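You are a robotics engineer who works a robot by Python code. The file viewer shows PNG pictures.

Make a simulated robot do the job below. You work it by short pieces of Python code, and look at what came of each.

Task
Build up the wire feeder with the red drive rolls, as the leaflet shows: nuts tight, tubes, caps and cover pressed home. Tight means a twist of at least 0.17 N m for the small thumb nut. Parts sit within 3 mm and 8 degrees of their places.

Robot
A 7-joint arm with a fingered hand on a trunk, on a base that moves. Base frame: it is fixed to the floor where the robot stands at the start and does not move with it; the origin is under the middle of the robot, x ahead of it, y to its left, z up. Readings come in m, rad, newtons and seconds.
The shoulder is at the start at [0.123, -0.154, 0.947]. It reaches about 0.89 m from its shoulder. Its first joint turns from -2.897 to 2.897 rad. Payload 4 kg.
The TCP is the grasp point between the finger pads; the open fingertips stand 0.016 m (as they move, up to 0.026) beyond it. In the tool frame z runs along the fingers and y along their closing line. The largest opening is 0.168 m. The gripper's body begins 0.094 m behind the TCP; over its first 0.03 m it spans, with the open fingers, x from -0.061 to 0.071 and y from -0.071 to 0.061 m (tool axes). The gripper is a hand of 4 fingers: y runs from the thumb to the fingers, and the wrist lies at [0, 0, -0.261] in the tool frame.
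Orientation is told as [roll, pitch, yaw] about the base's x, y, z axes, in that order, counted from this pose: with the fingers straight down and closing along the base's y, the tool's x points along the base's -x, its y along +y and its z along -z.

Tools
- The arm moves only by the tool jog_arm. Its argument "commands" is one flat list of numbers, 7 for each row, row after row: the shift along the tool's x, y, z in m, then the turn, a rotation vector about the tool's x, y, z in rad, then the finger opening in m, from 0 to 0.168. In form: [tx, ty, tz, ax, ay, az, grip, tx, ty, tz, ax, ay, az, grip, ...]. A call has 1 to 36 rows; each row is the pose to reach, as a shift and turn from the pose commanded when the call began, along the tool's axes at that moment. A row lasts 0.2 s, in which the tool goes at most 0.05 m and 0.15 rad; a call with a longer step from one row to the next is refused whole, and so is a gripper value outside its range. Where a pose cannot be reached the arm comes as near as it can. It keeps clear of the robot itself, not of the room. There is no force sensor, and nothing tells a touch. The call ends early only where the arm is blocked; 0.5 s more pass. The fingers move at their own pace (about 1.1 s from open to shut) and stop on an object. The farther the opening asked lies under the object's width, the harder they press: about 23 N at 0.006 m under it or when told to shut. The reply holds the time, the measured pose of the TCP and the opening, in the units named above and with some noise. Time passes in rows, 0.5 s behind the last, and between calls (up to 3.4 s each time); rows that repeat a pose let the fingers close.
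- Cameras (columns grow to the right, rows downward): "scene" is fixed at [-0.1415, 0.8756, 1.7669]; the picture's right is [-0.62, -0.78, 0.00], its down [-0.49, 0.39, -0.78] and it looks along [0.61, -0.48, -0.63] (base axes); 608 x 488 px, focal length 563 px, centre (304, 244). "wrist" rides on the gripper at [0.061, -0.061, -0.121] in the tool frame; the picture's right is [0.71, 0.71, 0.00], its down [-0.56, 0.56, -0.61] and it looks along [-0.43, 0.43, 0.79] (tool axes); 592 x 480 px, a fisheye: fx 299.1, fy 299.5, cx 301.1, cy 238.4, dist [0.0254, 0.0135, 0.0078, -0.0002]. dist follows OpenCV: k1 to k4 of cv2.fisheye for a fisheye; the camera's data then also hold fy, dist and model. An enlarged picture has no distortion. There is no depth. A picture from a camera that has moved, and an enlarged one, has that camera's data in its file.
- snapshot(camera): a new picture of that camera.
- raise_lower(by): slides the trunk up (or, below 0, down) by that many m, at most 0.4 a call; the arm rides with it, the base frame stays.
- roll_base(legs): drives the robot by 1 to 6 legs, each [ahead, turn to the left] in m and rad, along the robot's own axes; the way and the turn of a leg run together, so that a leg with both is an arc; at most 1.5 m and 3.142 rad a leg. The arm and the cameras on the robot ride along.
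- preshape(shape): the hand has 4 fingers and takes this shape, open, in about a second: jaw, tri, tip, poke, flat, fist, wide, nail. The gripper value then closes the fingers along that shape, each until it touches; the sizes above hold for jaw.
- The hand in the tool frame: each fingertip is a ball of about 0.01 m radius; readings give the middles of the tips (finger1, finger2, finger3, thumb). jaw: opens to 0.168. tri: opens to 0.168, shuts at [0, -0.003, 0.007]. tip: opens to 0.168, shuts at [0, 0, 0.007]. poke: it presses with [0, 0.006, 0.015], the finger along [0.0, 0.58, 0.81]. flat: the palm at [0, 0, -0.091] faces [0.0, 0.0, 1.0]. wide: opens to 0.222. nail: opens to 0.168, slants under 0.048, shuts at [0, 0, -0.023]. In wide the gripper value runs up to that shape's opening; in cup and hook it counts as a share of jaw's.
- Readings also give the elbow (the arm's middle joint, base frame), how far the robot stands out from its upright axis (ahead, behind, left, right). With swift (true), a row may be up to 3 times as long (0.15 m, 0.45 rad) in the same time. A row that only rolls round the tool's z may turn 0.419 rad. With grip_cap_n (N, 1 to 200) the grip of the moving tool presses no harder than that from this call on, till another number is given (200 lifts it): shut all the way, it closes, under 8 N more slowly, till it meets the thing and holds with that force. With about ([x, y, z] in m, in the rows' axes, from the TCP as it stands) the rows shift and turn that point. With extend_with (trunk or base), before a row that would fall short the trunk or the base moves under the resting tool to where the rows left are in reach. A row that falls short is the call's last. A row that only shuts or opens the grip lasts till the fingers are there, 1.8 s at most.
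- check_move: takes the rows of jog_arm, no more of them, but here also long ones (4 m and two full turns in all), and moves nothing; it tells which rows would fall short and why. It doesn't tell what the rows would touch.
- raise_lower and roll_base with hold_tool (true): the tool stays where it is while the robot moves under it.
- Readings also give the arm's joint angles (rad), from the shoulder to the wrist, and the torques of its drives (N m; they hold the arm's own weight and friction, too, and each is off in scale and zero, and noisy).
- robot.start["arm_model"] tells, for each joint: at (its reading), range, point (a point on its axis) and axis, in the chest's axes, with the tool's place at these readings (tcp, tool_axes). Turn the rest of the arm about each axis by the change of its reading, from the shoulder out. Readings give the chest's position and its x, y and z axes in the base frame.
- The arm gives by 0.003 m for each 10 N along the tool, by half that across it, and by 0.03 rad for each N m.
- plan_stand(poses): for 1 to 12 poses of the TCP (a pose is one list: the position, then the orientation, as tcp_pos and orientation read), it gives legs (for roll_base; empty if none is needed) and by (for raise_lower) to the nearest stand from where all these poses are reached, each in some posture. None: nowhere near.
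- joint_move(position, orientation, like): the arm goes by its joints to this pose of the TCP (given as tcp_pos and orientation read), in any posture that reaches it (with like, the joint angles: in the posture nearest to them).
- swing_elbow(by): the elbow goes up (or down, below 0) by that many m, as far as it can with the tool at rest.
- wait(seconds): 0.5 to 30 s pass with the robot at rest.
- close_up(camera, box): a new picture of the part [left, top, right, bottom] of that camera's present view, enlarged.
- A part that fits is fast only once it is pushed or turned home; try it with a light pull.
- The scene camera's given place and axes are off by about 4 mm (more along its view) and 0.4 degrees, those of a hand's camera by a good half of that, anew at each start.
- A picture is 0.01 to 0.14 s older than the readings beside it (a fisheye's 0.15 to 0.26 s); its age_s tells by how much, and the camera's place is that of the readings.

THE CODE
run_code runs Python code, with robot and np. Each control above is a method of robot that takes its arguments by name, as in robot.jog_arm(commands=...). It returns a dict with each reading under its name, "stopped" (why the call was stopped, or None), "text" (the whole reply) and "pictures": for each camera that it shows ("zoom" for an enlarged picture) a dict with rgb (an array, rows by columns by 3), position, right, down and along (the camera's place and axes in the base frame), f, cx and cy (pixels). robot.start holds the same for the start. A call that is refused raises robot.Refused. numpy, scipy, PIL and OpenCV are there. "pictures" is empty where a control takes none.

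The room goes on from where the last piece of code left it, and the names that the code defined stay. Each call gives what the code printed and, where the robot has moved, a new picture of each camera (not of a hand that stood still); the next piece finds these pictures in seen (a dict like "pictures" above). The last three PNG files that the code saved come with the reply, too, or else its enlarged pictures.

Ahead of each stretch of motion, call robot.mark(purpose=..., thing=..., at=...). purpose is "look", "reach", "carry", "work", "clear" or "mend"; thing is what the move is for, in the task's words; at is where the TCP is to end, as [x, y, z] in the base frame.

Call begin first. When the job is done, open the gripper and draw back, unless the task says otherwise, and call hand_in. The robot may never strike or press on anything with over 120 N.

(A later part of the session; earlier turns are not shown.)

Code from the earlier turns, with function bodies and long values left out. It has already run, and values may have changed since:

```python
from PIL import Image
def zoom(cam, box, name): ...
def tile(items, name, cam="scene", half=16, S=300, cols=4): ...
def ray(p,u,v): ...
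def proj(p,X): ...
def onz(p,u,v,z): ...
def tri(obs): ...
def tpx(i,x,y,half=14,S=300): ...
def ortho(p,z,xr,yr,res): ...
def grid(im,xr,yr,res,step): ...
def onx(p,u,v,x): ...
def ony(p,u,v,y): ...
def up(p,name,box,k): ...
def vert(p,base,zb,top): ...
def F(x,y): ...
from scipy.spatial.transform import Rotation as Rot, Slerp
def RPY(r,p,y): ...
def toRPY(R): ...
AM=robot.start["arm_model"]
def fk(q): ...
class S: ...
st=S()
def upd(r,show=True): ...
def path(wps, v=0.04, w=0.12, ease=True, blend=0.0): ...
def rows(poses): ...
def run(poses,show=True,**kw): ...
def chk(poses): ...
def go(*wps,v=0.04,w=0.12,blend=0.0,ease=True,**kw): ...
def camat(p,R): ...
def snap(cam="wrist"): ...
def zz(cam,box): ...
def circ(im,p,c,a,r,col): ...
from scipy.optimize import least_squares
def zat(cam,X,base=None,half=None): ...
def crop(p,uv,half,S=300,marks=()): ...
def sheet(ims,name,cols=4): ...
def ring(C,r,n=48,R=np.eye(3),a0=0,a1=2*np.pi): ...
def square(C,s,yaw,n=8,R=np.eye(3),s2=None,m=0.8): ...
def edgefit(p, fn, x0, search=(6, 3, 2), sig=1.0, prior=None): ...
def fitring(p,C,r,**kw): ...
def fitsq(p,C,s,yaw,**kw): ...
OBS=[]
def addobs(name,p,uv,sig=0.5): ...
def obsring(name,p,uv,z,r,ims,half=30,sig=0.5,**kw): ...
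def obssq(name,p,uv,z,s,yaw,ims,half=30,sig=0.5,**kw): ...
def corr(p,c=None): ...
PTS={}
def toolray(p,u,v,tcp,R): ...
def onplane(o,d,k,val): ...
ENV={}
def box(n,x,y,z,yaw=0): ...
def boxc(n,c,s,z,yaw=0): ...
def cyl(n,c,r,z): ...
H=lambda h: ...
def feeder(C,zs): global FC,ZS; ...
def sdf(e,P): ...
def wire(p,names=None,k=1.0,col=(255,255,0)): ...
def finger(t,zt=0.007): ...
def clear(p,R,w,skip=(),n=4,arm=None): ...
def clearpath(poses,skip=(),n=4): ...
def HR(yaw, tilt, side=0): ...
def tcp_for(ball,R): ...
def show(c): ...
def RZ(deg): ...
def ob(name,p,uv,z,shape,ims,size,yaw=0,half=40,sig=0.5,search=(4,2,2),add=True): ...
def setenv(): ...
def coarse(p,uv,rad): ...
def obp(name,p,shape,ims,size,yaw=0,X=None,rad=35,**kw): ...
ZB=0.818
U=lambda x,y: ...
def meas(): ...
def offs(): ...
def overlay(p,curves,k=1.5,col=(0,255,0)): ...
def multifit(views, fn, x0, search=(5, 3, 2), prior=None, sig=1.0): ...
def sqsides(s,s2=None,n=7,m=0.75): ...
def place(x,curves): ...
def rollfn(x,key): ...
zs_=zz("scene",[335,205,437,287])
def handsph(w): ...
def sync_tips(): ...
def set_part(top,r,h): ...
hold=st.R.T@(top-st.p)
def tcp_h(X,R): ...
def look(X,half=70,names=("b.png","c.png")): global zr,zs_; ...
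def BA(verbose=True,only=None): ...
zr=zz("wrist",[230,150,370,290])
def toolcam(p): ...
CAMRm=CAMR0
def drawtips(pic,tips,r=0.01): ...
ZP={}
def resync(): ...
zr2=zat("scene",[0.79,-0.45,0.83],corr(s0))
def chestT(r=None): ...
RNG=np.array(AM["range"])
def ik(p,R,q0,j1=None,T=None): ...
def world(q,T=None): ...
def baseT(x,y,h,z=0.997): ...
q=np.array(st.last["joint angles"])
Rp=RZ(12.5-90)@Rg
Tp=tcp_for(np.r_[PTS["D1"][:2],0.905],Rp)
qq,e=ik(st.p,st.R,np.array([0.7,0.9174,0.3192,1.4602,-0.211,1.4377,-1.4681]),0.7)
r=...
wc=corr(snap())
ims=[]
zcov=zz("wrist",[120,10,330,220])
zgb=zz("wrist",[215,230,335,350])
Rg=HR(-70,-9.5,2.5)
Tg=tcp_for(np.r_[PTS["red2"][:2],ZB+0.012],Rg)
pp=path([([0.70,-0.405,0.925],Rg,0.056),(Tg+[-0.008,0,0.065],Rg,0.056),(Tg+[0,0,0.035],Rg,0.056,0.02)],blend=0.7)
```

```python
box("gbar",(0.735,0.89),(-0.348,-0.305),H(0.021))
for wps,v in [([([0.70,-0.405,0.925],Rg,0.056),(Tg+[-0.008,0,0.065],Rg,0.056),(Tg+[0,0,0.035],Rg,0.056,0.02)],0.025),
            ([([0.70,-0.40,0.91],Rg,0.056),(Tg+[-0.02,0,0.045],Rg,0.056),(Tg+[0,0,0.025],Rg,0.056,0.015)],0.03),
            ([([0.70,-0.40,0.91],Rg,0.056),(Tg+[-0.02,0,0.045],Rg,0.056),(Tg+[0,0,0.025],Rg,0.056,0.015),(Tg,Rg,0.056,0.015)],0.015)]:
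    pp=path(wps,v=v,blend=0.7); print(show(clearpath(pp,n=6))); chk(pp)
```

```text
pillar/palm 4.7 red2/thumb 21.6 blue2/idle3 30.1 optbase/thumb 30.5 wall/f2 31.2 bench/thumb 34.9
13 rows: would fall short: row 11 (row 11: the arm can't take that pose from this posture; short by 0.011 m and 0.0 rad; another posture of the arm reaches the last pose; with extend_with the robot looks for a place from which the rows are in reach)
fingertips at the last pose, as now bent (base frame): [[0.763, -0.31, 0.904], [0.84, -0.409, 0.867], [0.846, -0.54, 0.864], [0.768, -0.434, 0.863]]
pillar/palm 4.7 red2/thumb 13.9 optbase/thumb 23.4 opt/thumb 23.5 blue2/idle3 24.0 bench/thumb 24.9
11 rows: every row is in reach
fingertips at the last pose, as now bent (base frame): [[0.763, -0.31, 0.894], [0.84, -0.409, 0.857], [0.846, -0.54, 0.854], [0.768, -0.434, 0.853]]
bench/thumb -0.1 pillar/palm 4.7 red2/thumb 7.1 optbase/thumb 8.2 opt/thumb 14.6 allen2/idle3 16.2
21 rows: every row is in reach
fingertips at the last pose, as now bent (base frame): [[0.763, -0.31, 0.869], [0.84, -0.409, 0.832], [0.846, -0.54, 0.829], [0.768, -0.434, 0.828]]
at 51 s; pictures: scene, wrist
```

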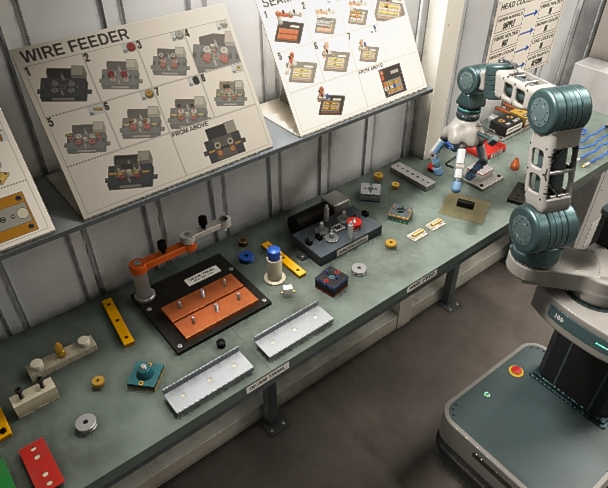

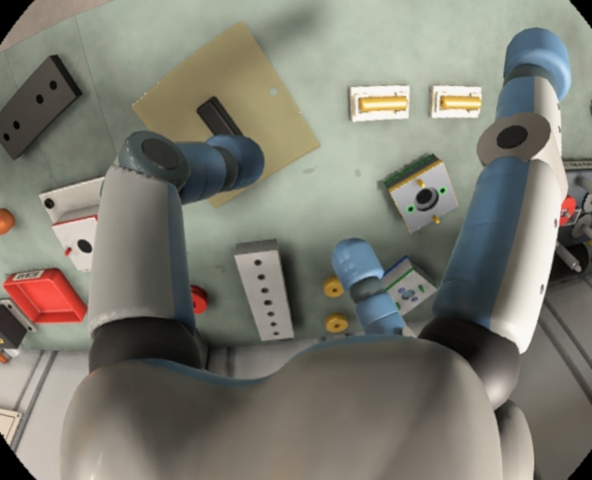

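```python
pp=path([([0.70,-0.40,0.91],Rg,0.056),(Tg+[-0.025,0,0.048],Rg,0.056),(Tg+[-0.012,0,0.033],Rg,0.056,0.015)],v=0.03,blend=0.7)
if chk(pp): r=run(pp)
look(PTS["red2"],90)
zpi=zz("wrist",[0,150,200,350]); Image.fromarray(wire(zpi,["pillar","allen1","allen2","blue2"],1.3)).save("a.png")
```

```text
10 rows: every row is in reach
fingertips at the last pose, as now bent (base frame): [[0.751, -0.31, 0.902], [0.828, -0.409, 0.865], [0.834, -0.54, 0.862], [0.756, -0.434, 0.862]]
stopped None | tcp [ 0.7914 -0.4233  0.869 ] rpy [0.042, 0.168, -1.22] w 0.0563 | err mm [-1.  -1.1 -0.9] rot [0.002 0.002 0.002]
  q [1.546, 0.482, 0.778, 1.047, -0.74, 1.354, -0.099] tau [0.38, -0.14, -16.09, -6.6, -0.14, -0.08, -0.06] elbow [0.5354, -0.3932, 1.1614] chest [0.1821, -0.3567, 0.9972]
  tips [[0.1246, -0.0002, -0.0117], [-0.0003, 0.0373, 0.0073], [-0.1242, -0.0002, -0.0133], [0.0004, -0.0369, 0.0061]]
at 54 s; pictures: scene, wrist, b.png, c.png, a.png
```

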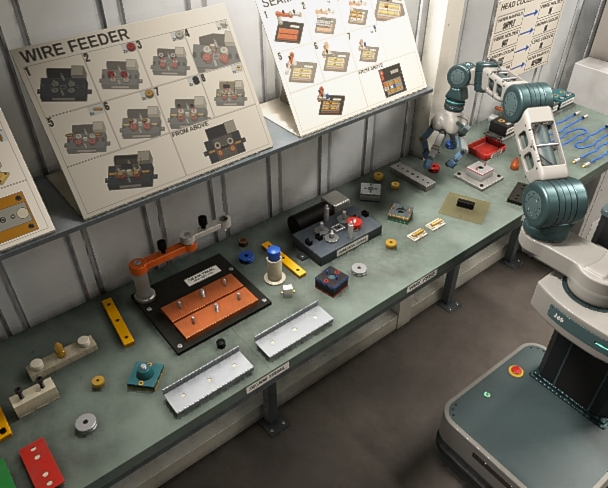

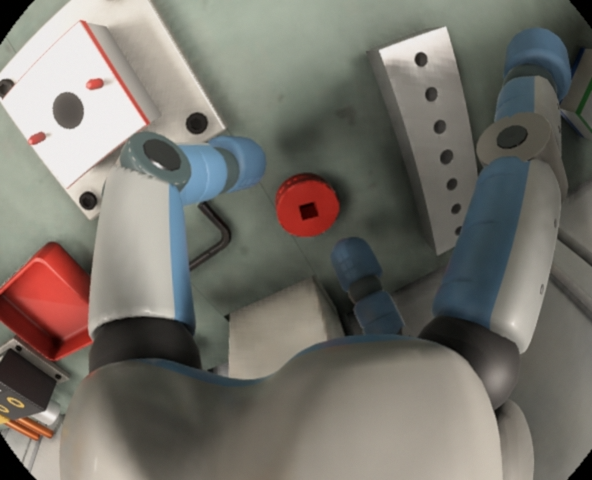

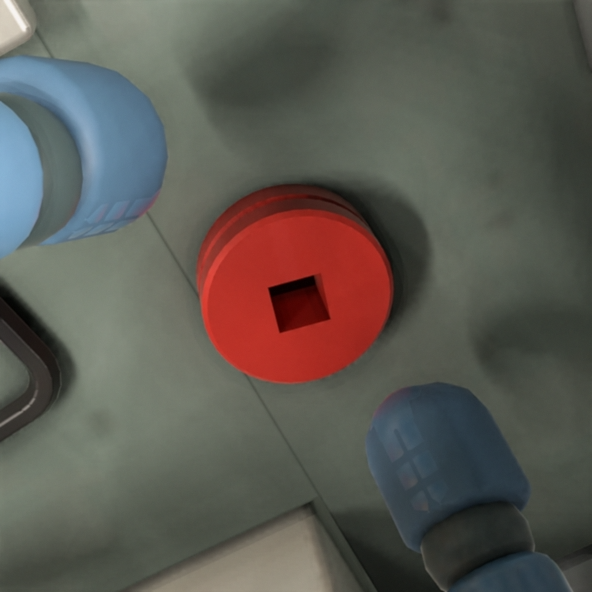

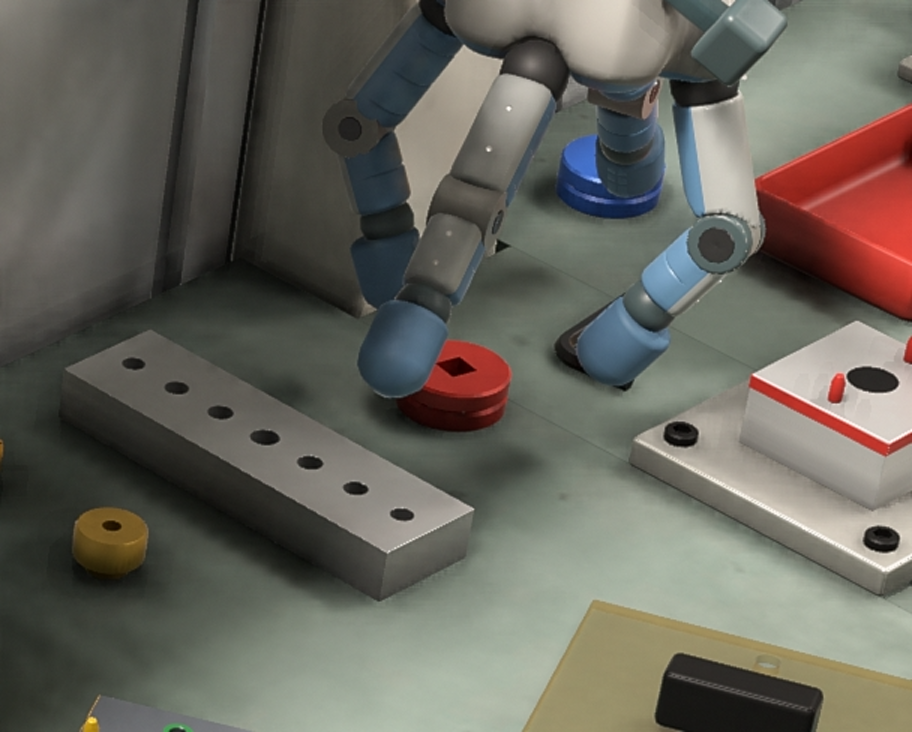

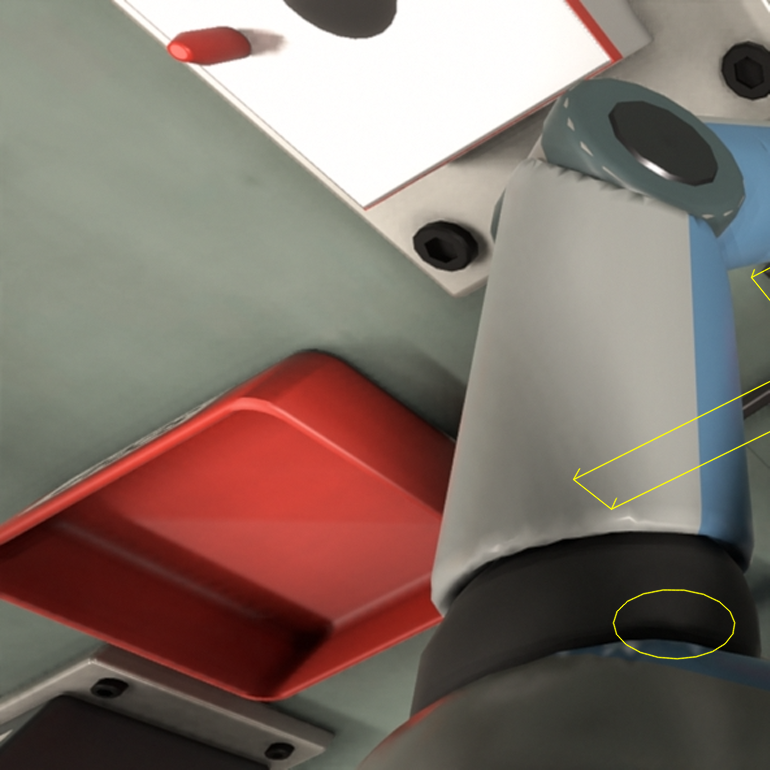

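```python
ims=[]
obp("red2",zr,"sq",ims,0.0106,-12.5); obp("red2",zs_,"sq",ims,0.0106,-12.5,rad=6,add=False)
zo_=zz("wrist",[20,60,120,160]); obp("opt",zo_,"ring",ims,0.0075)
sheet(ims,"a.png",3)
BA(only=["red2","opt","D1"])
wc=corr(snap()); zb2_=PTS["red2"][2]-0.016
print("pillar corner",onz(corr(zr),308,506,zb2_),"hole corner",onz(corr(zr),315,497,zb2_), "pillar face",onz(corr(zr),135,591,zb2_))
print("key",[onz(wc,*uv,zb2_+0.003) for uv in [(203,206),(226,236),(192,265)]], onz(corr(zr2),410,172,zb2_+0.003))
print("tray",onz(wc,52,242,zb2_),onz(wc,90,275,zb2_))
```

```text
red2 [ 0.8047 -0.4196  0.8356] size 0.0105 yaw -12.9 e 0.05
red2 [ 0.8041 -0.4208  0.8356] size 0.0103 yaw -12.7 e 0.05
opt [ 0.6857 -0.4927  0.8581] size 0.0089 yaw 0.0 e 0.16
scene [ 0.0031 -0.0002 -0.0021  0.0024  0.0047 -0.0001] [0.0025 0.0024 0.0031 0.0018 0.0016 0.0021]
wrist [-0.0018  0.0006  0.002  -0.0023  0.0067 -0.0016] [0.0006 0.001  0.0011 0.0017 0.0018 0.0018]
views mm [[0.3, 0.1, -0.0], [-0.1, -1.0, 1.0], [0.1, -0.2, -0.0], [0.1, -0.5, 0.1], [-0.3, 1.1, 0.3], [-0.3, 0.1, -0.2], [0.5, 0.0, -0.4], [-0.5, 0.3, -0.5]]
D1 [0.7081 0.0955 0.8825] sd [0.8 0.8 1.4] res [0.0, 0.6, 0.4, 0.1]
opt [ 0.686  -0.4938  0.8592] sd [0.9 0.9 1.5] res [0.6, 0.5, 0.8, 0.1]
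red2 [ 0.8054 -0.4208  0.8355] sd [1.  0.8 1.6] res [0.2, 0.3, 0.0]
pillar corner [ 0.8682 -0.443   0.8195] hole corner [ 0.8665 -0.4402  0.8195] pillar face [ 0.8697 -0.4938  0.8195]
key [array([ 0.7751, -0.4779,  0.8225]), array([ 0.8014, -0.4773,  0.8225]), array([ 0.8091, -0.5118,  0.8225])] [ 0.8145 -0.5684  0.8225]
tray [ 0.7367 -0.5992  0.8195] [ 0.7758 -0.5938  0.8195]
at 54 s; pictures: a.png
```

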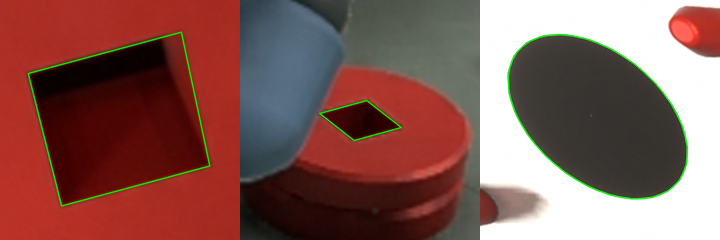

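```python
CAMPm=np.array([0.061,-0.061,-0.121])
def tcp_of(pic):
    Rc=np.stack([pic["right"],pic["down"],pic["along"]],1); R=Rc@CAMRm.T; U,_,Vt=np.linalg.svd(R); R=U@Vt
    return np.array(pic["position"])-R@CAMPm,R
def rel(pic,X):
    # offset between the map and this picture's readings, from a thing at X that was just fitted in it
    return tcp_of(pic)[0]
uv=obp("red2",zr,"sq",[],0.0106,-12.5,add=False); Xv=onz(corr(zr),*uv,0.8353)
pv,Rv=tcp_of(zr); print(pv,st.p,Xv)
target=tcp_for(Xv+[0,0,-0.0038],Rg); T=st.p+(target-pv)*np.array([1,1,0]); T[2]=target[2]+0.0004
print(T,Tg)
pp=path([(T+[0,0,0.014],Rg,0.054),(T,Rg,0.052)],v=0.011,blend=0.3); print(show(clearpath(pp,n=6)))
if chk(pp):
    r=run(pp+[(T,Rg,0.0)],grip_cap_n=10)
look(PTS["red2"],90)
```

```text
red2 [ 0.8054 -0.4201  0.8355] size 0.0106 yaw -12.8 e 0.05
[ 0.7921 -0.4238  0.868 ] [ 0.7924 -0.4222  0.8699] [ 0.8055 -0.4201  0.8353]
[ 0.8059 -0.4197  0.8388] [ 0.8044 -0.4222  0.8369]
bench/thumb 1.8 red2/thumb 2.7 pillar/palm 3.2 optbase/thumb 12.2 opt/thumb 18.3 allen2/idle3 18.4
5 rows: every row is in reach
fingertips at the last pose, as now bent (base frame): [[0.764, -0.307, 0.871], [0.841, -0.407, 0.834], [0.847, -0.538, 0.831], [0.771, -0.432, 0.831]]
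stopped None | tcp [ 0.8067 -0.4212  0.8392] rpy [0.041, 0.163, -1.225] w 0.0353 | err mm [ 0.8 -1.5  0.4] rot [-0.004  0.001 -0.003]
  q [1.471, 0.543, 0.86, 1.004, -0.611, 1.321, -0.215] tau [-0.91, -0.83, -16.43, -6.63, -0.44, 0.05, -0.1] elbow [0.5474, -0.3813, 1.143] chest [0.1821, -0.357, 0.9972]
  tips [[0.1133, -0.0005, -0.0042], [-0.0004, 0.0272, 0.0064], [-0.1174, 0.0004, -0.0084], [-0.0005, -0.0248, 0.0061]]
at 57 s; pictures: scene, wrist, b.png, c.png
```

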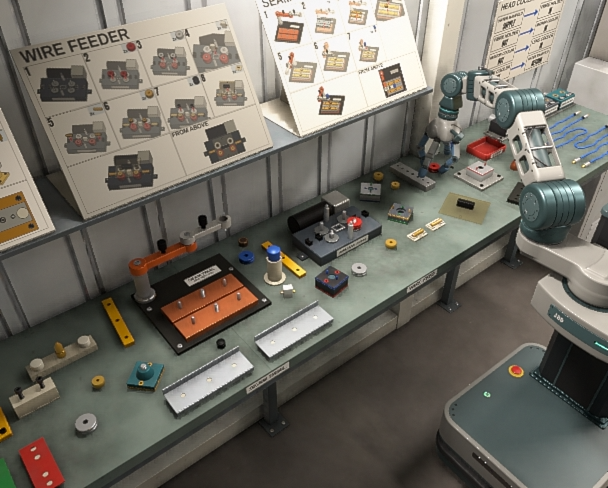

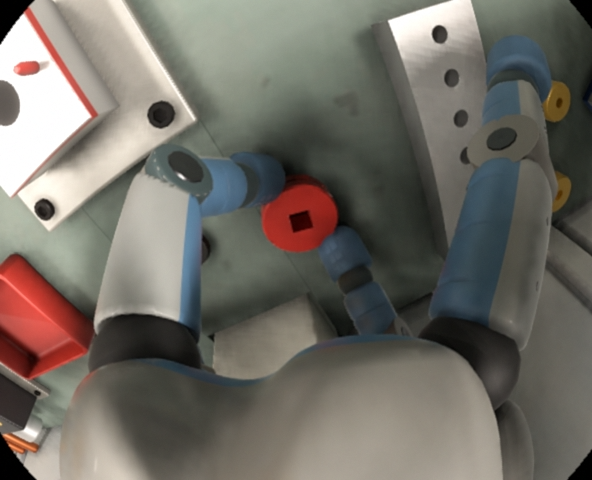

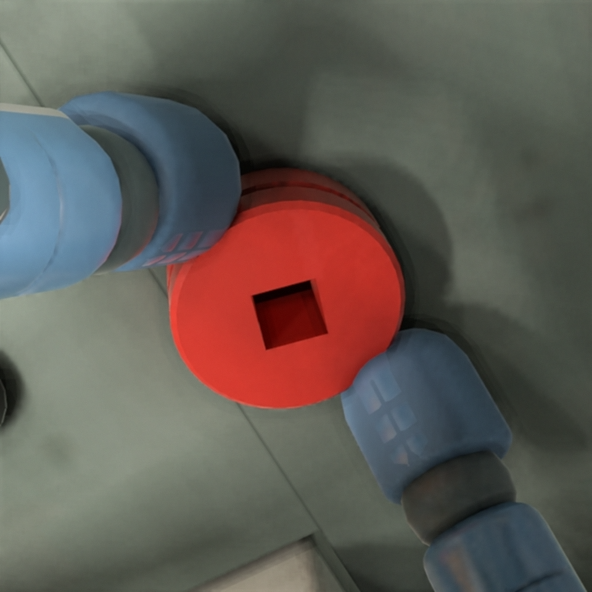

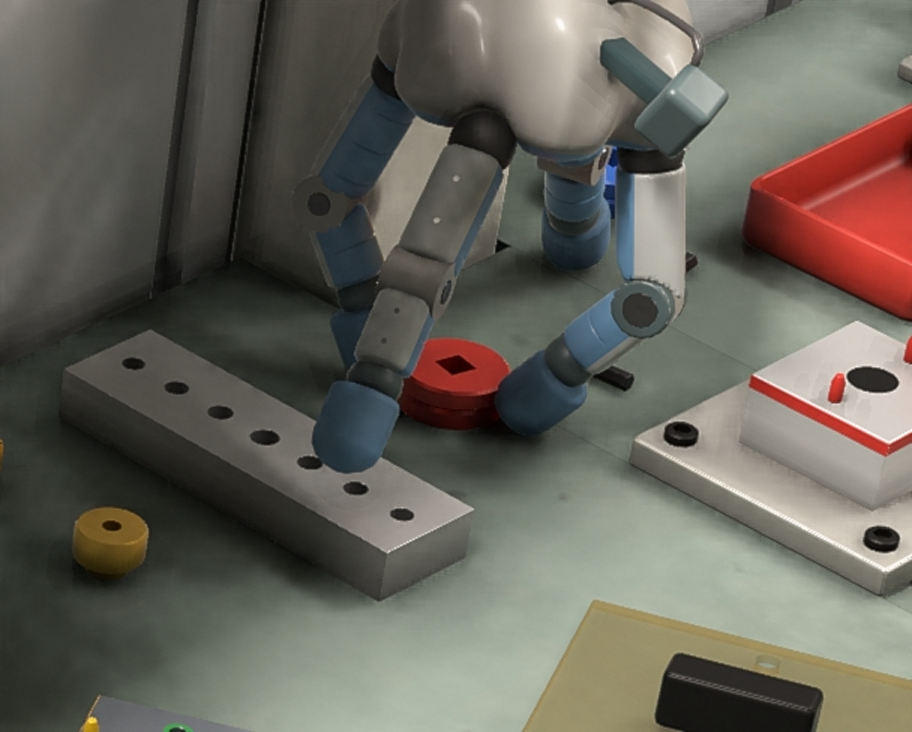

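```python
sync_tips(); st.held=0.036
zr=zz("wrist",[230,150,370,290])
ims=[]; X=PTS["red2"]+[0,0,0.001]
a=obp("h",zr,"sq",ims,0.0106,-12.7,X=X,add=False); b_=obp("h",zs_,"sq",ims,0.0106,-12.7,X=X,add=False,rad=6)
X0,e=tri([(corr(zr),*a),(corr(zs_),*b_)]); print(X0,e)
def rollfit(pic,X0,yaw,hole="sq",name="a.png",r0=0.0188):
    # wrist picture only; the known top radius gives the depth
    c=corr(pic)
    def fn(x,key):
        return place(x,(sqsides(0.0106) if hole=="sq" else [ring([0,0,0],0.0053,30)])+[ring([0,0,0],r0,80)])
    x,e=multifit([(c,0,1)],fn,np.r_[X0,0,0,np.radians(yaw)],search=(8,5,3,2),prior=[0,0,0,1,1,1])
    if name: Image.fromarray(overlay(pic,fn(x,0),1.5)).save(name)
    pv,Rv=tcp_of(pic); print("fit",x[:3],np.round(np.degrees(x[3:6]),1),round(e,2),"in tool",Rv.T@(x[:3]-pv)); return x
x=rollfit(zr,X0,-12.7)
```

```text
h [ 0.8063 -0.4221  0.8365] size 0.0106 yaw -13.2 e 0.07
h [ 0.8052 -0.4201  0.8365] size 0.0102 yaw -13.1 e 0.04
[ 0.807  -0.4224  0.8349] [0.0002, 0.0002]
fit [ 0.8049 -0.4218  0.8388] [ -0.5   2.7 -13.4] 0.58 in tool [ 0.0005 -0.0015  0.0002]
at 57 s; pictures: a.png
```

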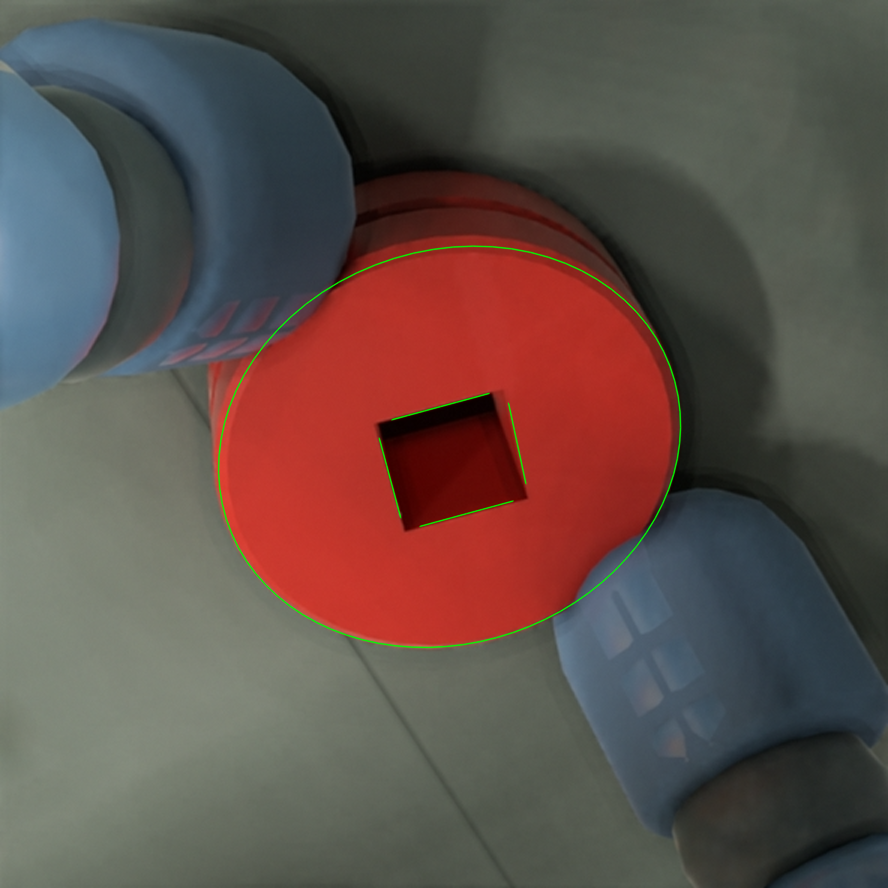

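```python
def sethold(pic,X,r,h):
    global hold
    pv,Rv=tcp_of(pic); hold=Rv.T@(np.array(X)-pv); set_part(st.p+st.R@hold,r,h); print("hold",hold)
setenv(); box("gearbox",(FC[0]+0.06,FC[0]+0.12),(FC[1]-0.105,FC[1]-0.04),(ZB,0.880)); box("motor",(FC[0]+0.065,FC[0]+0.115),(FC[1]-0.045,FC[1]+0.09),(ZB,0.879))
sethold(zr,[0.8068,-0.4222,0.8357],0.02,0.016); ENV.pop("red2",None); st.idle=[(0.113,-0.004)]*2
Rp=RZ(13.2+0.2-90)@st.R; hov=np.r_[PTS["D1"][:2],ZS+0.005+0.016]
mid=RZ(-45)@st.R
robot.mark(purpose="carry",thing="red drive roll",at=[0.708,0.0955,0.878])
pp=path([(st.p+[-0.002,0,0.03],st.R,0,0.02),(st.p+[-0.04,0.003,0.058],st.R,0,0.03),([0.69,-0.39,0.925],RZ(-5)@st.R,0),([0.635,-0.2,0.945],mid,0),(tcp_h([0.655,0.08,0.942],Rp),Rp,0),(tcp_h(hov+[0,0,0.03],Rp),Rp,0,0.03),(tcp_h(hov,Rp),Rp,0,0.014)],v=0.045,w=0.14,blend=0.7)
print(show(clearpath(pp[1:],n=7)))
print("seat",show(clear(tcp_h(np.r_[PTS["D1"][:2],ZS-0.0245+0.016],Rp),Rp,0.036,skip=["gD1","D1","gP1"],n=6)))
ok=chk(pp)
```

```text
hold [-0.001   0.0001  0.0032]
bench/idle3 5.0 pillar/palm 5.1 D1/part 6.9 shelf/j7 11.8 leaf0/wrist 13.8 allen2/idle3 14.0 pinF/part 15.5
seat socket/f2 0.9 clipi1/part 4.3 block/part 4.5 motor/idle1 13.4 shelf/wrist 15.9 P1/part 16.3
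22 rows: every row is in reach
fingertips at the last pose, as now bent (base frame): [[0.802, 0.156, 0.93], [0.725, 0.073, 0.902], [0.61, 0.031, 0.896], [0.696, 0.117, 0.9]]
at 57 s; pictures: scene, wrist
```

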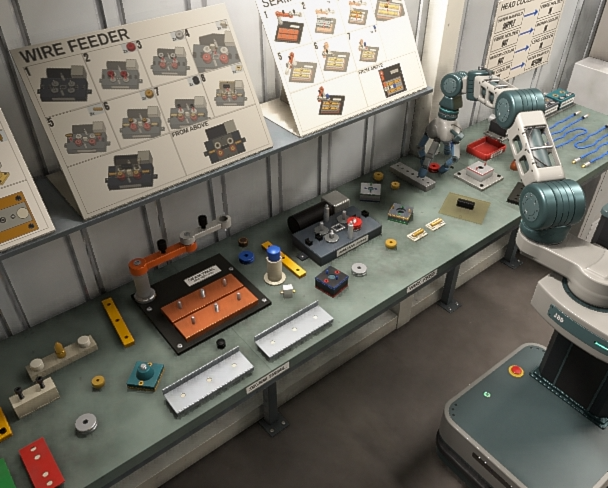

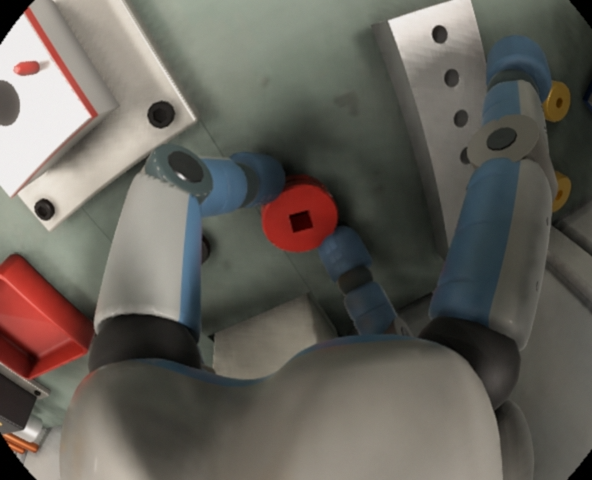

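```python
HIST=[]
_run=run
def run(poses,show=True,**kw):
    q0=np.array(st.last["joint angles"]); T0=chestT(); p0=(st.p.copy(),st.R.copy(),st.g)
    r=_run(poses,show,**kw); HIST.append((q0,T0,[p0]+poses,np.array(r["joint angles"]),chestT())); return r
pp=path([(st.p+[-0.002,0,0.03],st.R,0,0.02),(st.p+[-0.04,0.003,0.058],st.R,0,0.03),([0.69,-0.39,0.925],RZ(-5)@st.R,0),([0.635,-0.2,0.945],mid,0),(tcp_h([0.655,0.08,0.942],Rp),Rp,0)],v=0.045,w=0.14,blend=0.7)
if chk(pp): r=run(pp)
def jac(q):
    a,b,pts,axs=fk(q); return np.vstack([np.cross(axs,a-pts).T,axs.T]),a,b
def predict(q,poses,T=None,k=0.0,rest=None,Wt=np.ones(7),p0=None):
    c,Rc=T or chestT(); q=np.array(q,float); out=[]; prev=p0 or (st.p,st.R)
    rest=RNG.mean(1) if rest is None else rest
    for P in poses:
        for s in (0.25,0.5,0.75,1):
            p=prev[0]+(P[0]-prev[0])*s; R=prev[1]@Rot.from_rotvec(Rot.from_matrix(prev[1].T@P[1]).as_rotvec()*s).as_matrix()
            for it in range(3):
                J,a,b=jac(q); e=np.r_[Rc.T@(p-c)-a,Rot.from_matrix(Rc.T@R@b.T).as_rotvec()]
                Jw=J*Wt; Jp=Wt[:,None]*(Jw.T@np.linalg.inv(Jw@Jw.T+1e-6*np.eye(6)))
                q=q+Jp@e+(np.eye(7)-Jp@J)@(k*(rest-q))*(it==0)
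        prev=P; out.append(q.copy())
    return out
q0,T0,P_,q1,T1=HIST[-1]
print("actual",q1)
for k in (0,0.01,0.03,0.1): print(k,predict(q0,P_[1:],T0,k,p0=P_[0])[-1])
pp=path([(tcp_h(hov+[0,0,0.03],Rp),Rp,0,0.03),(tcp_h(hov,Rp),Rp,0,0.014)],blend=0.7)
def armcheck(pp,k=0.0,n=4,skip=()):
    qs=predict(st.last["joint angles"],pp,k=k); best={}
    for q,P in zip(qs,pp):
        for d,kk,nm in clear(P[0],P[1],max(P[2],st.held),arm=world(q)[2],n=8,skip=skip):
            if kk not in best or d<best[kk][0]: best[kk]=(d,kk,nm)
    print("end q",np.round(qs[-1],2),"j5 at",world(qs[-1])[2][4],show(sorted(best.values())[:n])); return qs
armcheck(pp); armcheck(pp,0.03)
```

```text
18 rows: every row is in reach
fingertips at the last pose, as now bent (base frame): [[0.749, 0.141, 0.968], [0.672, 0.058, 0.941], [0.557, 0.016, 0.934], [0.643, 0.101, 0.939]]
stopped None | tcp [0.6562 0.0815 0.946 ] rpy [0.046, 0.167, -2.555] w 0.0348 | err mm [0.9 1.1 0.7] rot [-0.001 -0.002  0.003]
  q [0.414, 0.588, 0.38, 1.401, 0.108, 1.189, 1.436] tau [-0.16, 0.12, -13.91, -8.0, 0.02, -0.46, -0.01] elbow [0.3654, -0.0777, 1.2281] chest [0.1822, -0.3568, 0.9972]
  tips [[0.0984, 0.0008, 0.0044], [-0.0006, 0.0255, 0.0054], [-0.0977, -0.0004, 0.0047], [-0.0005, -0.0248, 0.0061]]
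actual [0.414 0.588 0.38  1.401 0.108 1.189 1.436]
0 [0.4053 0.5996 0.3859 1.3953 0.1029 1.1916 1.441 ]
0.01 [0.4558 0.531  0.3669 1.4229 0.1088 1.1834 1.4536]
0.03 [0.4673 0.5153 0.3629 1.4286 0.1102 1.1818 1.4565]
0.1 [0.4604 0.5248 0.3654 1.4251 0.1093 1.1828 1.4548]
end q [0.5  0.51 0.6  1.2  0.1  1.17 1.44] j5 at [0.6003 0.0503 1.1808] D1/part 6.9 shelf/wrist 11.8 leaf0/wrist 13.8 P1/part 16.6
end q [0.53 0.47 0.59 1.22 0.1  1.17 1.45] j5 at [0.6007 0.0498 1.1813] D1/part 6.9 shelf/wrist 11.8 leaf0/wrist 13.8 P1/part 16.6
at 61 s; pictures: scene, wrist
```

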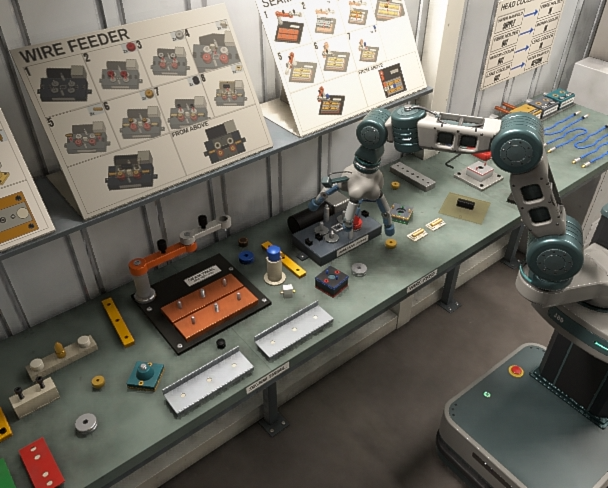

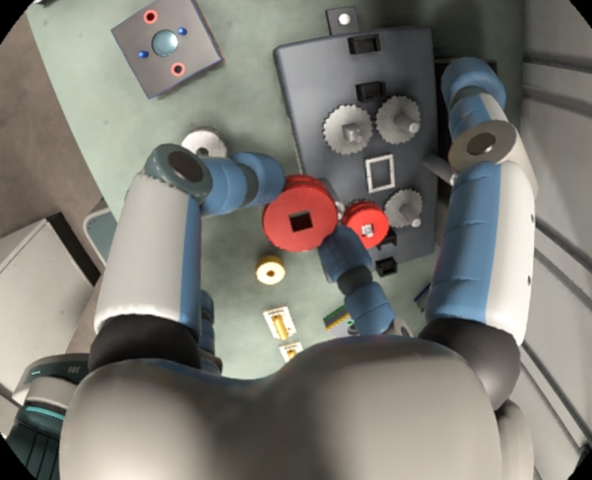

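```python
sync_tips()
wc=corr(snap()); ims=[]
for n in ("P1","D1","P2","D2"):
    ZP[n]=zat("wrist",PTS[n],wc); obp(n,ZP[n],"ring",ims,0.0036 if n in("P1","P2") else 0.002,rad=25,sig=0.8)
ztop=zz("wrist",[310,10,440,140]); ztop2=zz("wrist",[310,100,440,230])
zr=zz("wrist",[230,150,370,290]); obp("h",zr,"sq",ims,0.0106,0,X=st.p+st.R@hold,add=False)
sheet(ims,"a.png",5)
BA(only=["D1","D2","P1","P2","PF","PB"]); 
def setenv():
    feeder((np.mean([PTS[n][0] for n in("D1","D2","P1","P2")]),np.mean([PTS[n][1] for n in("D1","D2","P1","P2")])),(PTS["D1"][2]+PTS["D2"][2])/2)
    box("gearbox",(FC[0]+0.06,FC[0]+0.12),(FC[1]-0.105,FC[1]-0.04),(ZB,0.880)); box("motor",(FC[0]+0.065,FC[0]+0.115),(FC[1]-0.045,FC[1]+0.09),(ZB,0.879))
setenv()
def register(pics_pts):
    # shift of the wrist camera that makes the fitted features meet their mapped places
    def f(d): return np.concatenate([(proj(dict(c,position=c["position"]+d),X)[0]-uv)/c["f"] for c,X,uv in pics_pts]+[d*0.3])
    return least_squares(f,np.zeros(3),x_scale=1e-3).x
d=register([(corr(o["p"]),PTS[o["n"]],o["uv"]) for o in OBS[-4:]]); print("view shift",d)
def sh(p,d): c=dict(corr(p)); c["position"]=c["position"]+d; return c
Image.fromarray(wire(sh(ztop,d),["clipi1","clipo1","block"],1.5)).save("b.png")
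im=overlay(sh(ztop2,d),[square([*PTS["D1"][:2],ZS-0.0245],0.0098,0,n=2,m=1),square([*FC,ZS-0.022],0.0176,0,n=2,m=1,s2=0.023),square([*FC,ZS-0.022],0.023,0,n=2,m=1,s2=0.0286)])
Image.fromarray(im).save("c.png")
```

```text
P1 [0.7491 0.098  0.8843] size 0.0037 yaw 0.0 e 0.31
D1 [0.7082 0.0976 0.8825] size 0.002 yaw 0.0 e 0.2
P2 [0.7494 0.0183 0.8844] size 0.0037 yaw 0.0 e 0.26
D2 [0.7087 0.0177 0.8828] size 0.002 yaw 0.0 e 0.08
h [0.6551 0.0816 0.942 ] size 0.0107 yaw 0.4 e 0.08
scene [ 0.0029 -0.0008 -0.004   0.0017  0.0042 -0.0008] [0.0023 0.0023 0.0028 0.0017 0.0015 0.0018]
wrist [-0.0016  0.0011  0.0023 -0.0022  0.0072 -0.0016] [0.0005 0.0009 0.0011 0.0015 0.0016 0.0016]
views mm [[0.3, 0.1, -0.2], [-0.2, -1.1, 0.9], [0.3, -0.3, -0.1], [0.2, -0.6, -0.0], [-0.2, 1.1, 0.3], [-0.9, 0.1, -0.1], [0.6, 0.1, -0.3], [0.0, 0.5, 0.2], [-0.4, 0.2, -0.4]]
D1 [0.7083 0.0963 0.8824] sd [0.5 0.5 1.4] res [0.1, 0.6, 0.3, 0.1, 0.1]
D2 [0.7088 0.0163 0.8826] sd [0.5 0.4 1.4] res [0.0, 2.1, 0.9, 1.4, 0.4, 0.2]
P1 [0.7494 0.0966 0.8841] sd [0.6 0.5 1.4] res [0.2, 1.3, 0.2, 0.2]
P2 [0.7498 0.0166 0.8841] sd [0.6 0.5 1.4] res [0.5, 0.9, 1.2, 0.9, 0.7, 0.6, 0.2]
PB [0.7771 0.0566 0.9082] sd [0.6 0.5 1.4] res [0.1, 0.6, 0.2, 0.3]
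PF [0.6811 0.0561 0.908 ] sd [0.5 0.4 1.4] res [0.3, 2.0, 1.3, 0.4]
view shift [-0.0002 -0.0006  0.0002]
at 61 s; pictures: a.png, b.png, c.png
```

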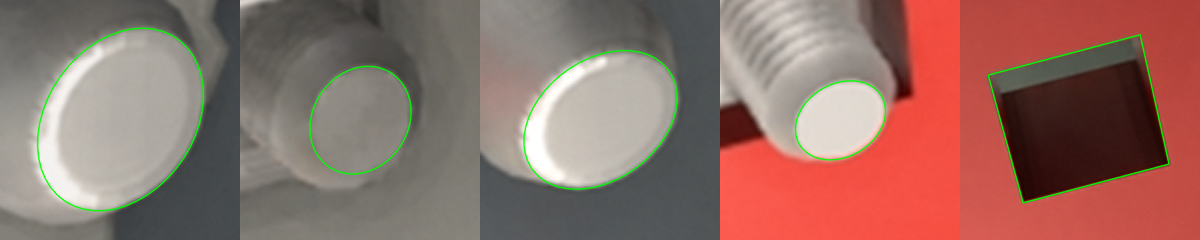

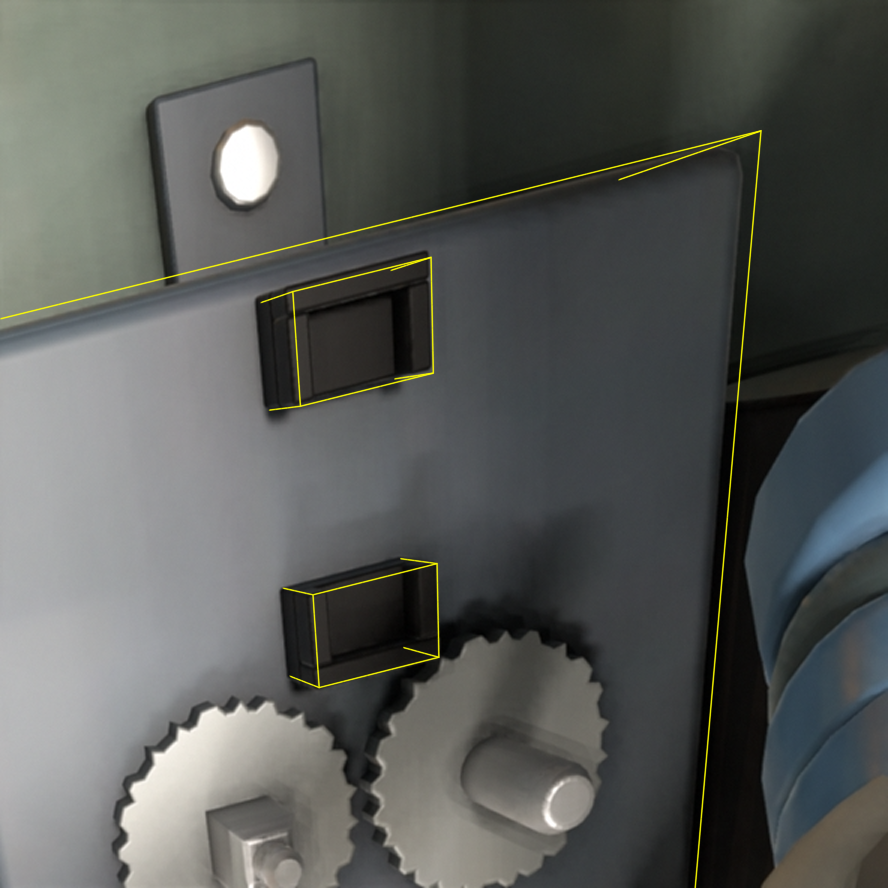

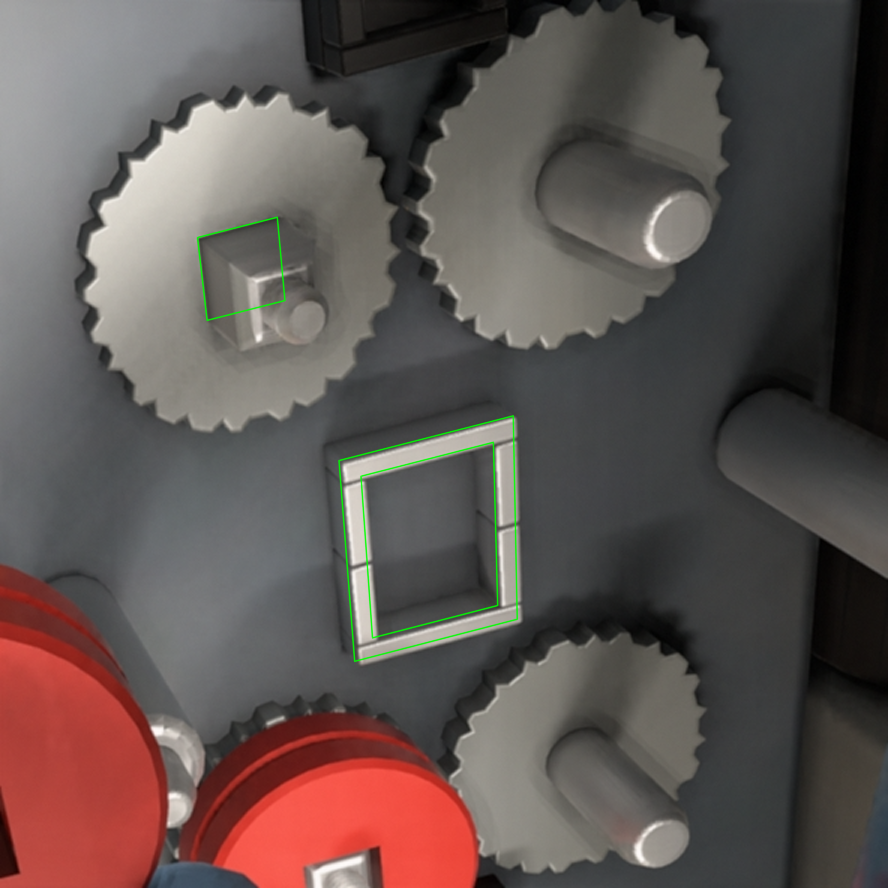

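```python
hov=np.r_[PTS["D1"][:2],ZS+0.005+0.016]; off=np.array([0.0005,0.0008,0.0005])
pp=path([(tcp_h(hov+[0,0,0.03],Rp)-off,Rp,0,0.03),(tcp_h(hov,Rp)-off,Rp,0,0.014)],blend=0.7)
r=run(pp)
look(hov-[0,0,0.02],90)
```

```text
stopped None | tcp [0.7086 0.0958 0.9066] rpy [0.046, 0.167, -2.562] w 0.0348 | err mm [ 0.5 -0.2  0.3] rot [-0.001 -0.002 -0.004]
  q [0.501, 0.508, 0.599, 1.201, 0.103, 1.173, 1.442] tau [0.45, -0.78, -16.22, -8.34, 0.14, -0.37, 0.02] elbow [0.4178, -0.0594, 1.1948] chest [0.1822, -0.3567, 0.9972]
  tips [[0.0984, 0.0008, 0.0044], [-0.0006, 0.0255, 0.0054], [-0.0977, -0.0004, 0.0047], [-0.0005, -0.0248, 0.0061]]
at 62 s; pictures: scene, wrist, b.png, c.png
```

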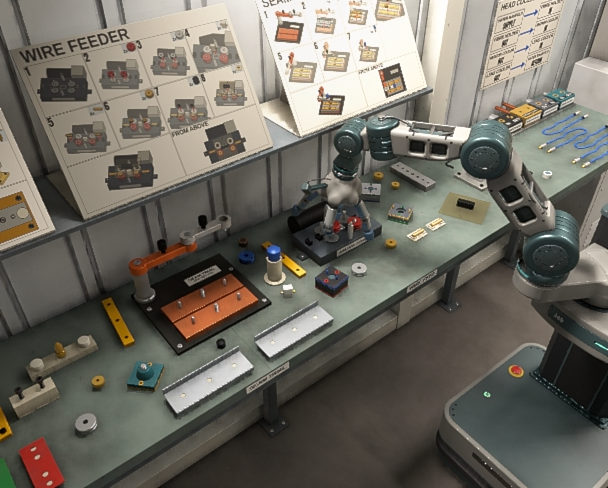

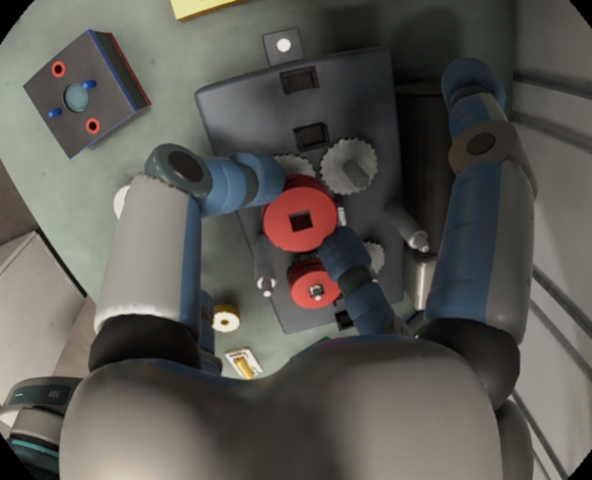

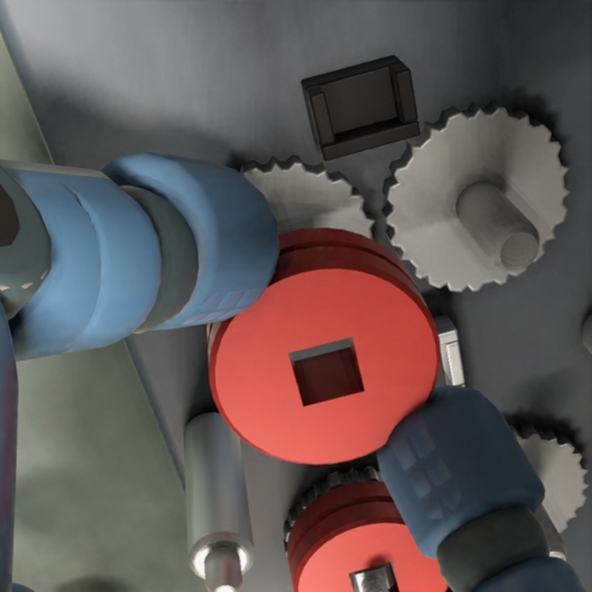

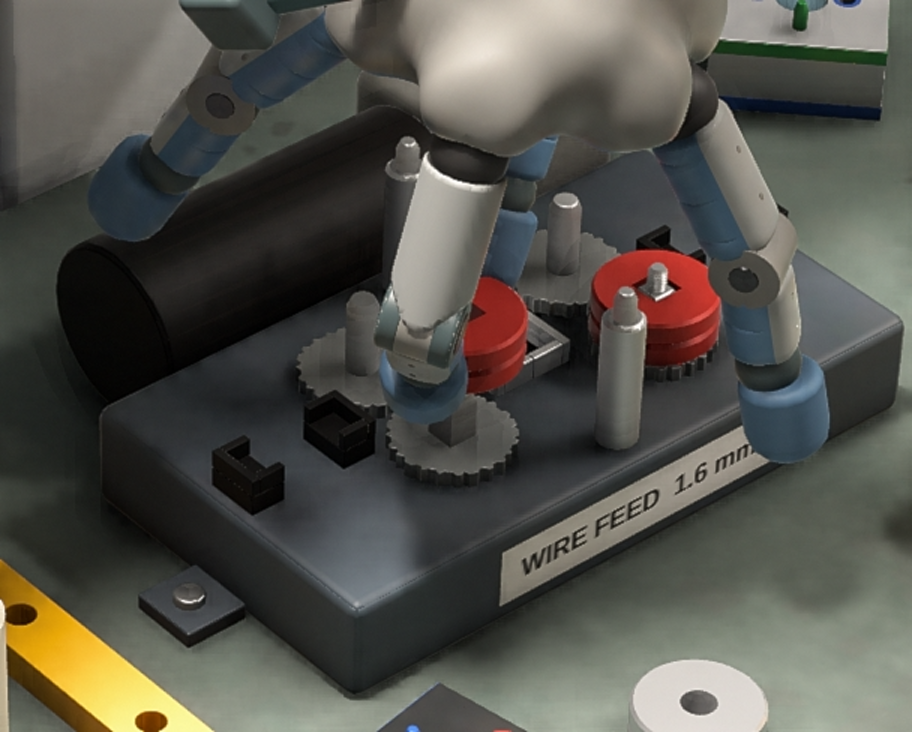

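```python
RT={"P1":0.0036,"P2":0.0036,"D1":0.002,"D2":0.002,"PF":0.0019,"PB":0.0019}
def regview(names,ims=None,rad=22):
    ims=[] if ims is None else ims; wc=corr(snap()); L=[]
    import io,contextlib
    for n in names:
        p=zat("wrist",PTS[n],wc)
        with contextlib.redirect_stdout(io.StringIO()): uv=obp(n,p,"ring",ims,RT[n],rad=rad,add=False)
        L.append((corr(p),PTS[n],uv))
    d=register(L); print("shift mm",np.round(d*1e3,2),"res px",[round(float(np.linalg.norm(proj(dict(c,position=c["position"]+d),X)[0]-uv)),1) for c,X,uv in L]); return d
ims=[]; d=regview(["P1","D2","PF","PB"],ims); sheet(ims,"a.png",4)
zr=zz("wrist",[230,150,370,290]); cw=sh(zr,d); cs=corr(zs_)
uv=obp("h",cw,"sq",[],0.0106,0,X=hov,add=False); X0=onz(cw,*uv,hov[2])
def fn(x,key):
    x=np.r_[x[:3],0,0,x[3]]
    if key==0: return place(x,sqsides(0.0106))
    return place(x,[ring([0,0,-0.001],0.02,16,a0=np.radians(-95),a1=np.radians(-35)),ring([0,0,0],0.019,12,a0=np.radians(-175),a1=np.radians(-130)),np.linspace([-0.0053,-0.0053,0],[0.001,-0.0053,0],6)[1:],np.linspace([-0.0053,-0.0053,0],[-0.0053,0.001,0],6)[1:]])
x,e=multifit([(cw,0,1),(cs,1,1)],fn,np.r_[X0,0],search=(4,3,2)); print(x[:3],np.degrees(x[3]),e,"offset mm",(x[:3]-PTS["D1"])*1e3)
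Image.fromarray(overlay(cs,fn(x,1),3)[400:1000,600:1300]).save("b.png")
```

```text
shift mm [-0.41  0.07  0.45] res px [2.5, 1.3, 2.3, 0.5]
h [0.7096 0.0939 0.9035] size 0.0107 yaw -0.1 e 0.1
[0.7096 0.0935 0.9028] -0.6392989233528907 0.770475615050339 offset mm [ 1.2689 -2.8329 20.3881]
at 62 s; pictures: a.png, b.png
```

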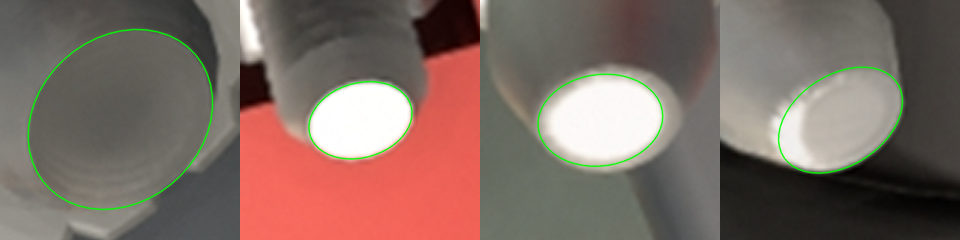

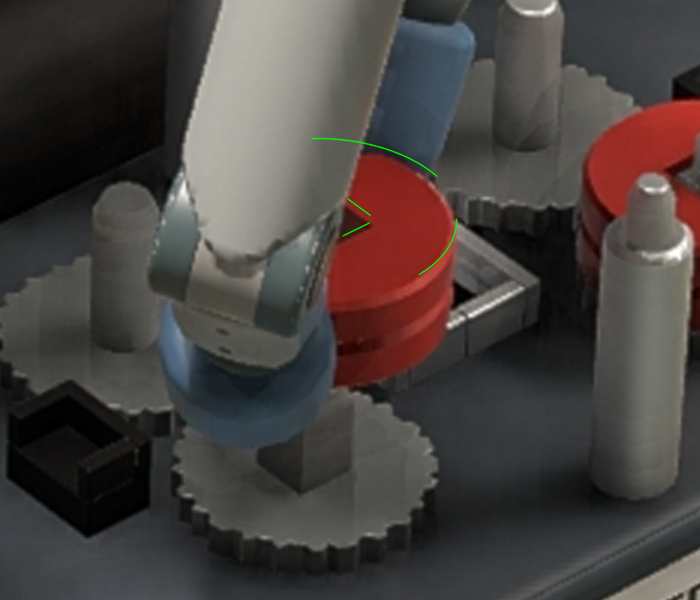

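```python
def redmask(p):
    r=p["rgb"].astype(int); return (r[...,0]>1.5*r[...,1]+5)&(r[...,0]>1.5*r[...,2]+5)
def runs(P,ok,minn=3):
    out=[];cur=[]
    for a,o in zip(P,ok):
        if o: cur.append(a)
        else:
            if len(cur)>=minn: out.append(np.array(cur))
            cur=[]
    if len(cur)>=minn: out.append(np.array(cur))
    return out
def revcurves(cam,X,rings,mask=None,inset=0.002,n=30,avoid=None):
    # rings: (radius, dz, "near"/"far"/"all", half-angle); curves in the part's frame (world-aligned)
    az=np.arctan2(*(cam["position"]-X)[[1,0]]); out=[]
    for r,dz,side,ha in rings:
        a=az+(np.pi if side=="far" else 0); P=ring([0,0,dz],r,n,a0=a-np.radians(ha),a1=a+np.radians(ha)); ok=np.ones(len(P),bool)
        if mask is not None:
            Q=P*np.array([1-inset/r,1-inset/r,1])+[0,0,0.001*(dz<-0.005)]
            uv=np.round(proj(cam,Q+X)).astype(int); h,w=mask.shape; ins=(uv[:,0]>=0)&(uv[:,0]<w)&(uv[:,1]>=0)&(uv[:,1]<h)
            ok=ins&mask[np.clip(uv[:,1],0,h-1),np.clip(uv[:,0],0,w-1)]
            ok=ok&np.roll(ok,1)&np.roll(ok,-1)
        out+=runs(P,ok)
    return out
ROLL=[(0.02,-0.001,"far",80),(0.019,0,"near",75),(0.02,-0.015,"near",60)]
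def place2(x,curves,sq=()):
    R=Rot.from_rotvec([x[3],x[4],0]).as_matrix(); return [c@R.T+x[:3] for c in curves]+[c@(R@RZ(np.degrees(x[5]))).T+x[:3] for c in sq]
xx=np.r_[x[:3],0,0,0]
for it in range(2):
    CU=[revcurves(c,xx[:3],ROLL,redmask(c)) for c in (cw,cs)]
    SQ=[sqsides(0.0106),[np.linspace([-0.0053,-0.0053,0],[0.001,-0.0053,0],6)[1:],np.linspace([-0.0053,-0.0053,0],[-0.0053,0.001,0],6)[1:]]]
    fn=lambda x,k:place2(x,CU[k],SQ[k])
    xx,e=multifit([(cw,0,0.4),(cs,1,1)],fn,xx,search=(6,4,3,2)); print(xx[:3],np.degrees(xx[3:]),e,"offset mm",(xx[:3]-PTS["D1"])*1e3)
Image.fromarray(overlay(cs,fn(xx,1),3)[400:1000,600:1300]).save("b.png"); Image.fromarray(overlay(cw,fn(xx,0),1.5)).save("a.png")
```

```text
[0.7097 0.0918 0.9001] [ 0.5494 -0.9294 -1.5055] 0.34399975586739473 offset mm [ 1.3536 -4.5447 17.6999]
[0.7097 0.0918 0.9001] [ 0.5418 -0.9383 -1.5025] 0.31524079038800934 offset mm [ 1.3511 -4.5402 17.7072]
at 62 s; pictures: b.png, a.png
```

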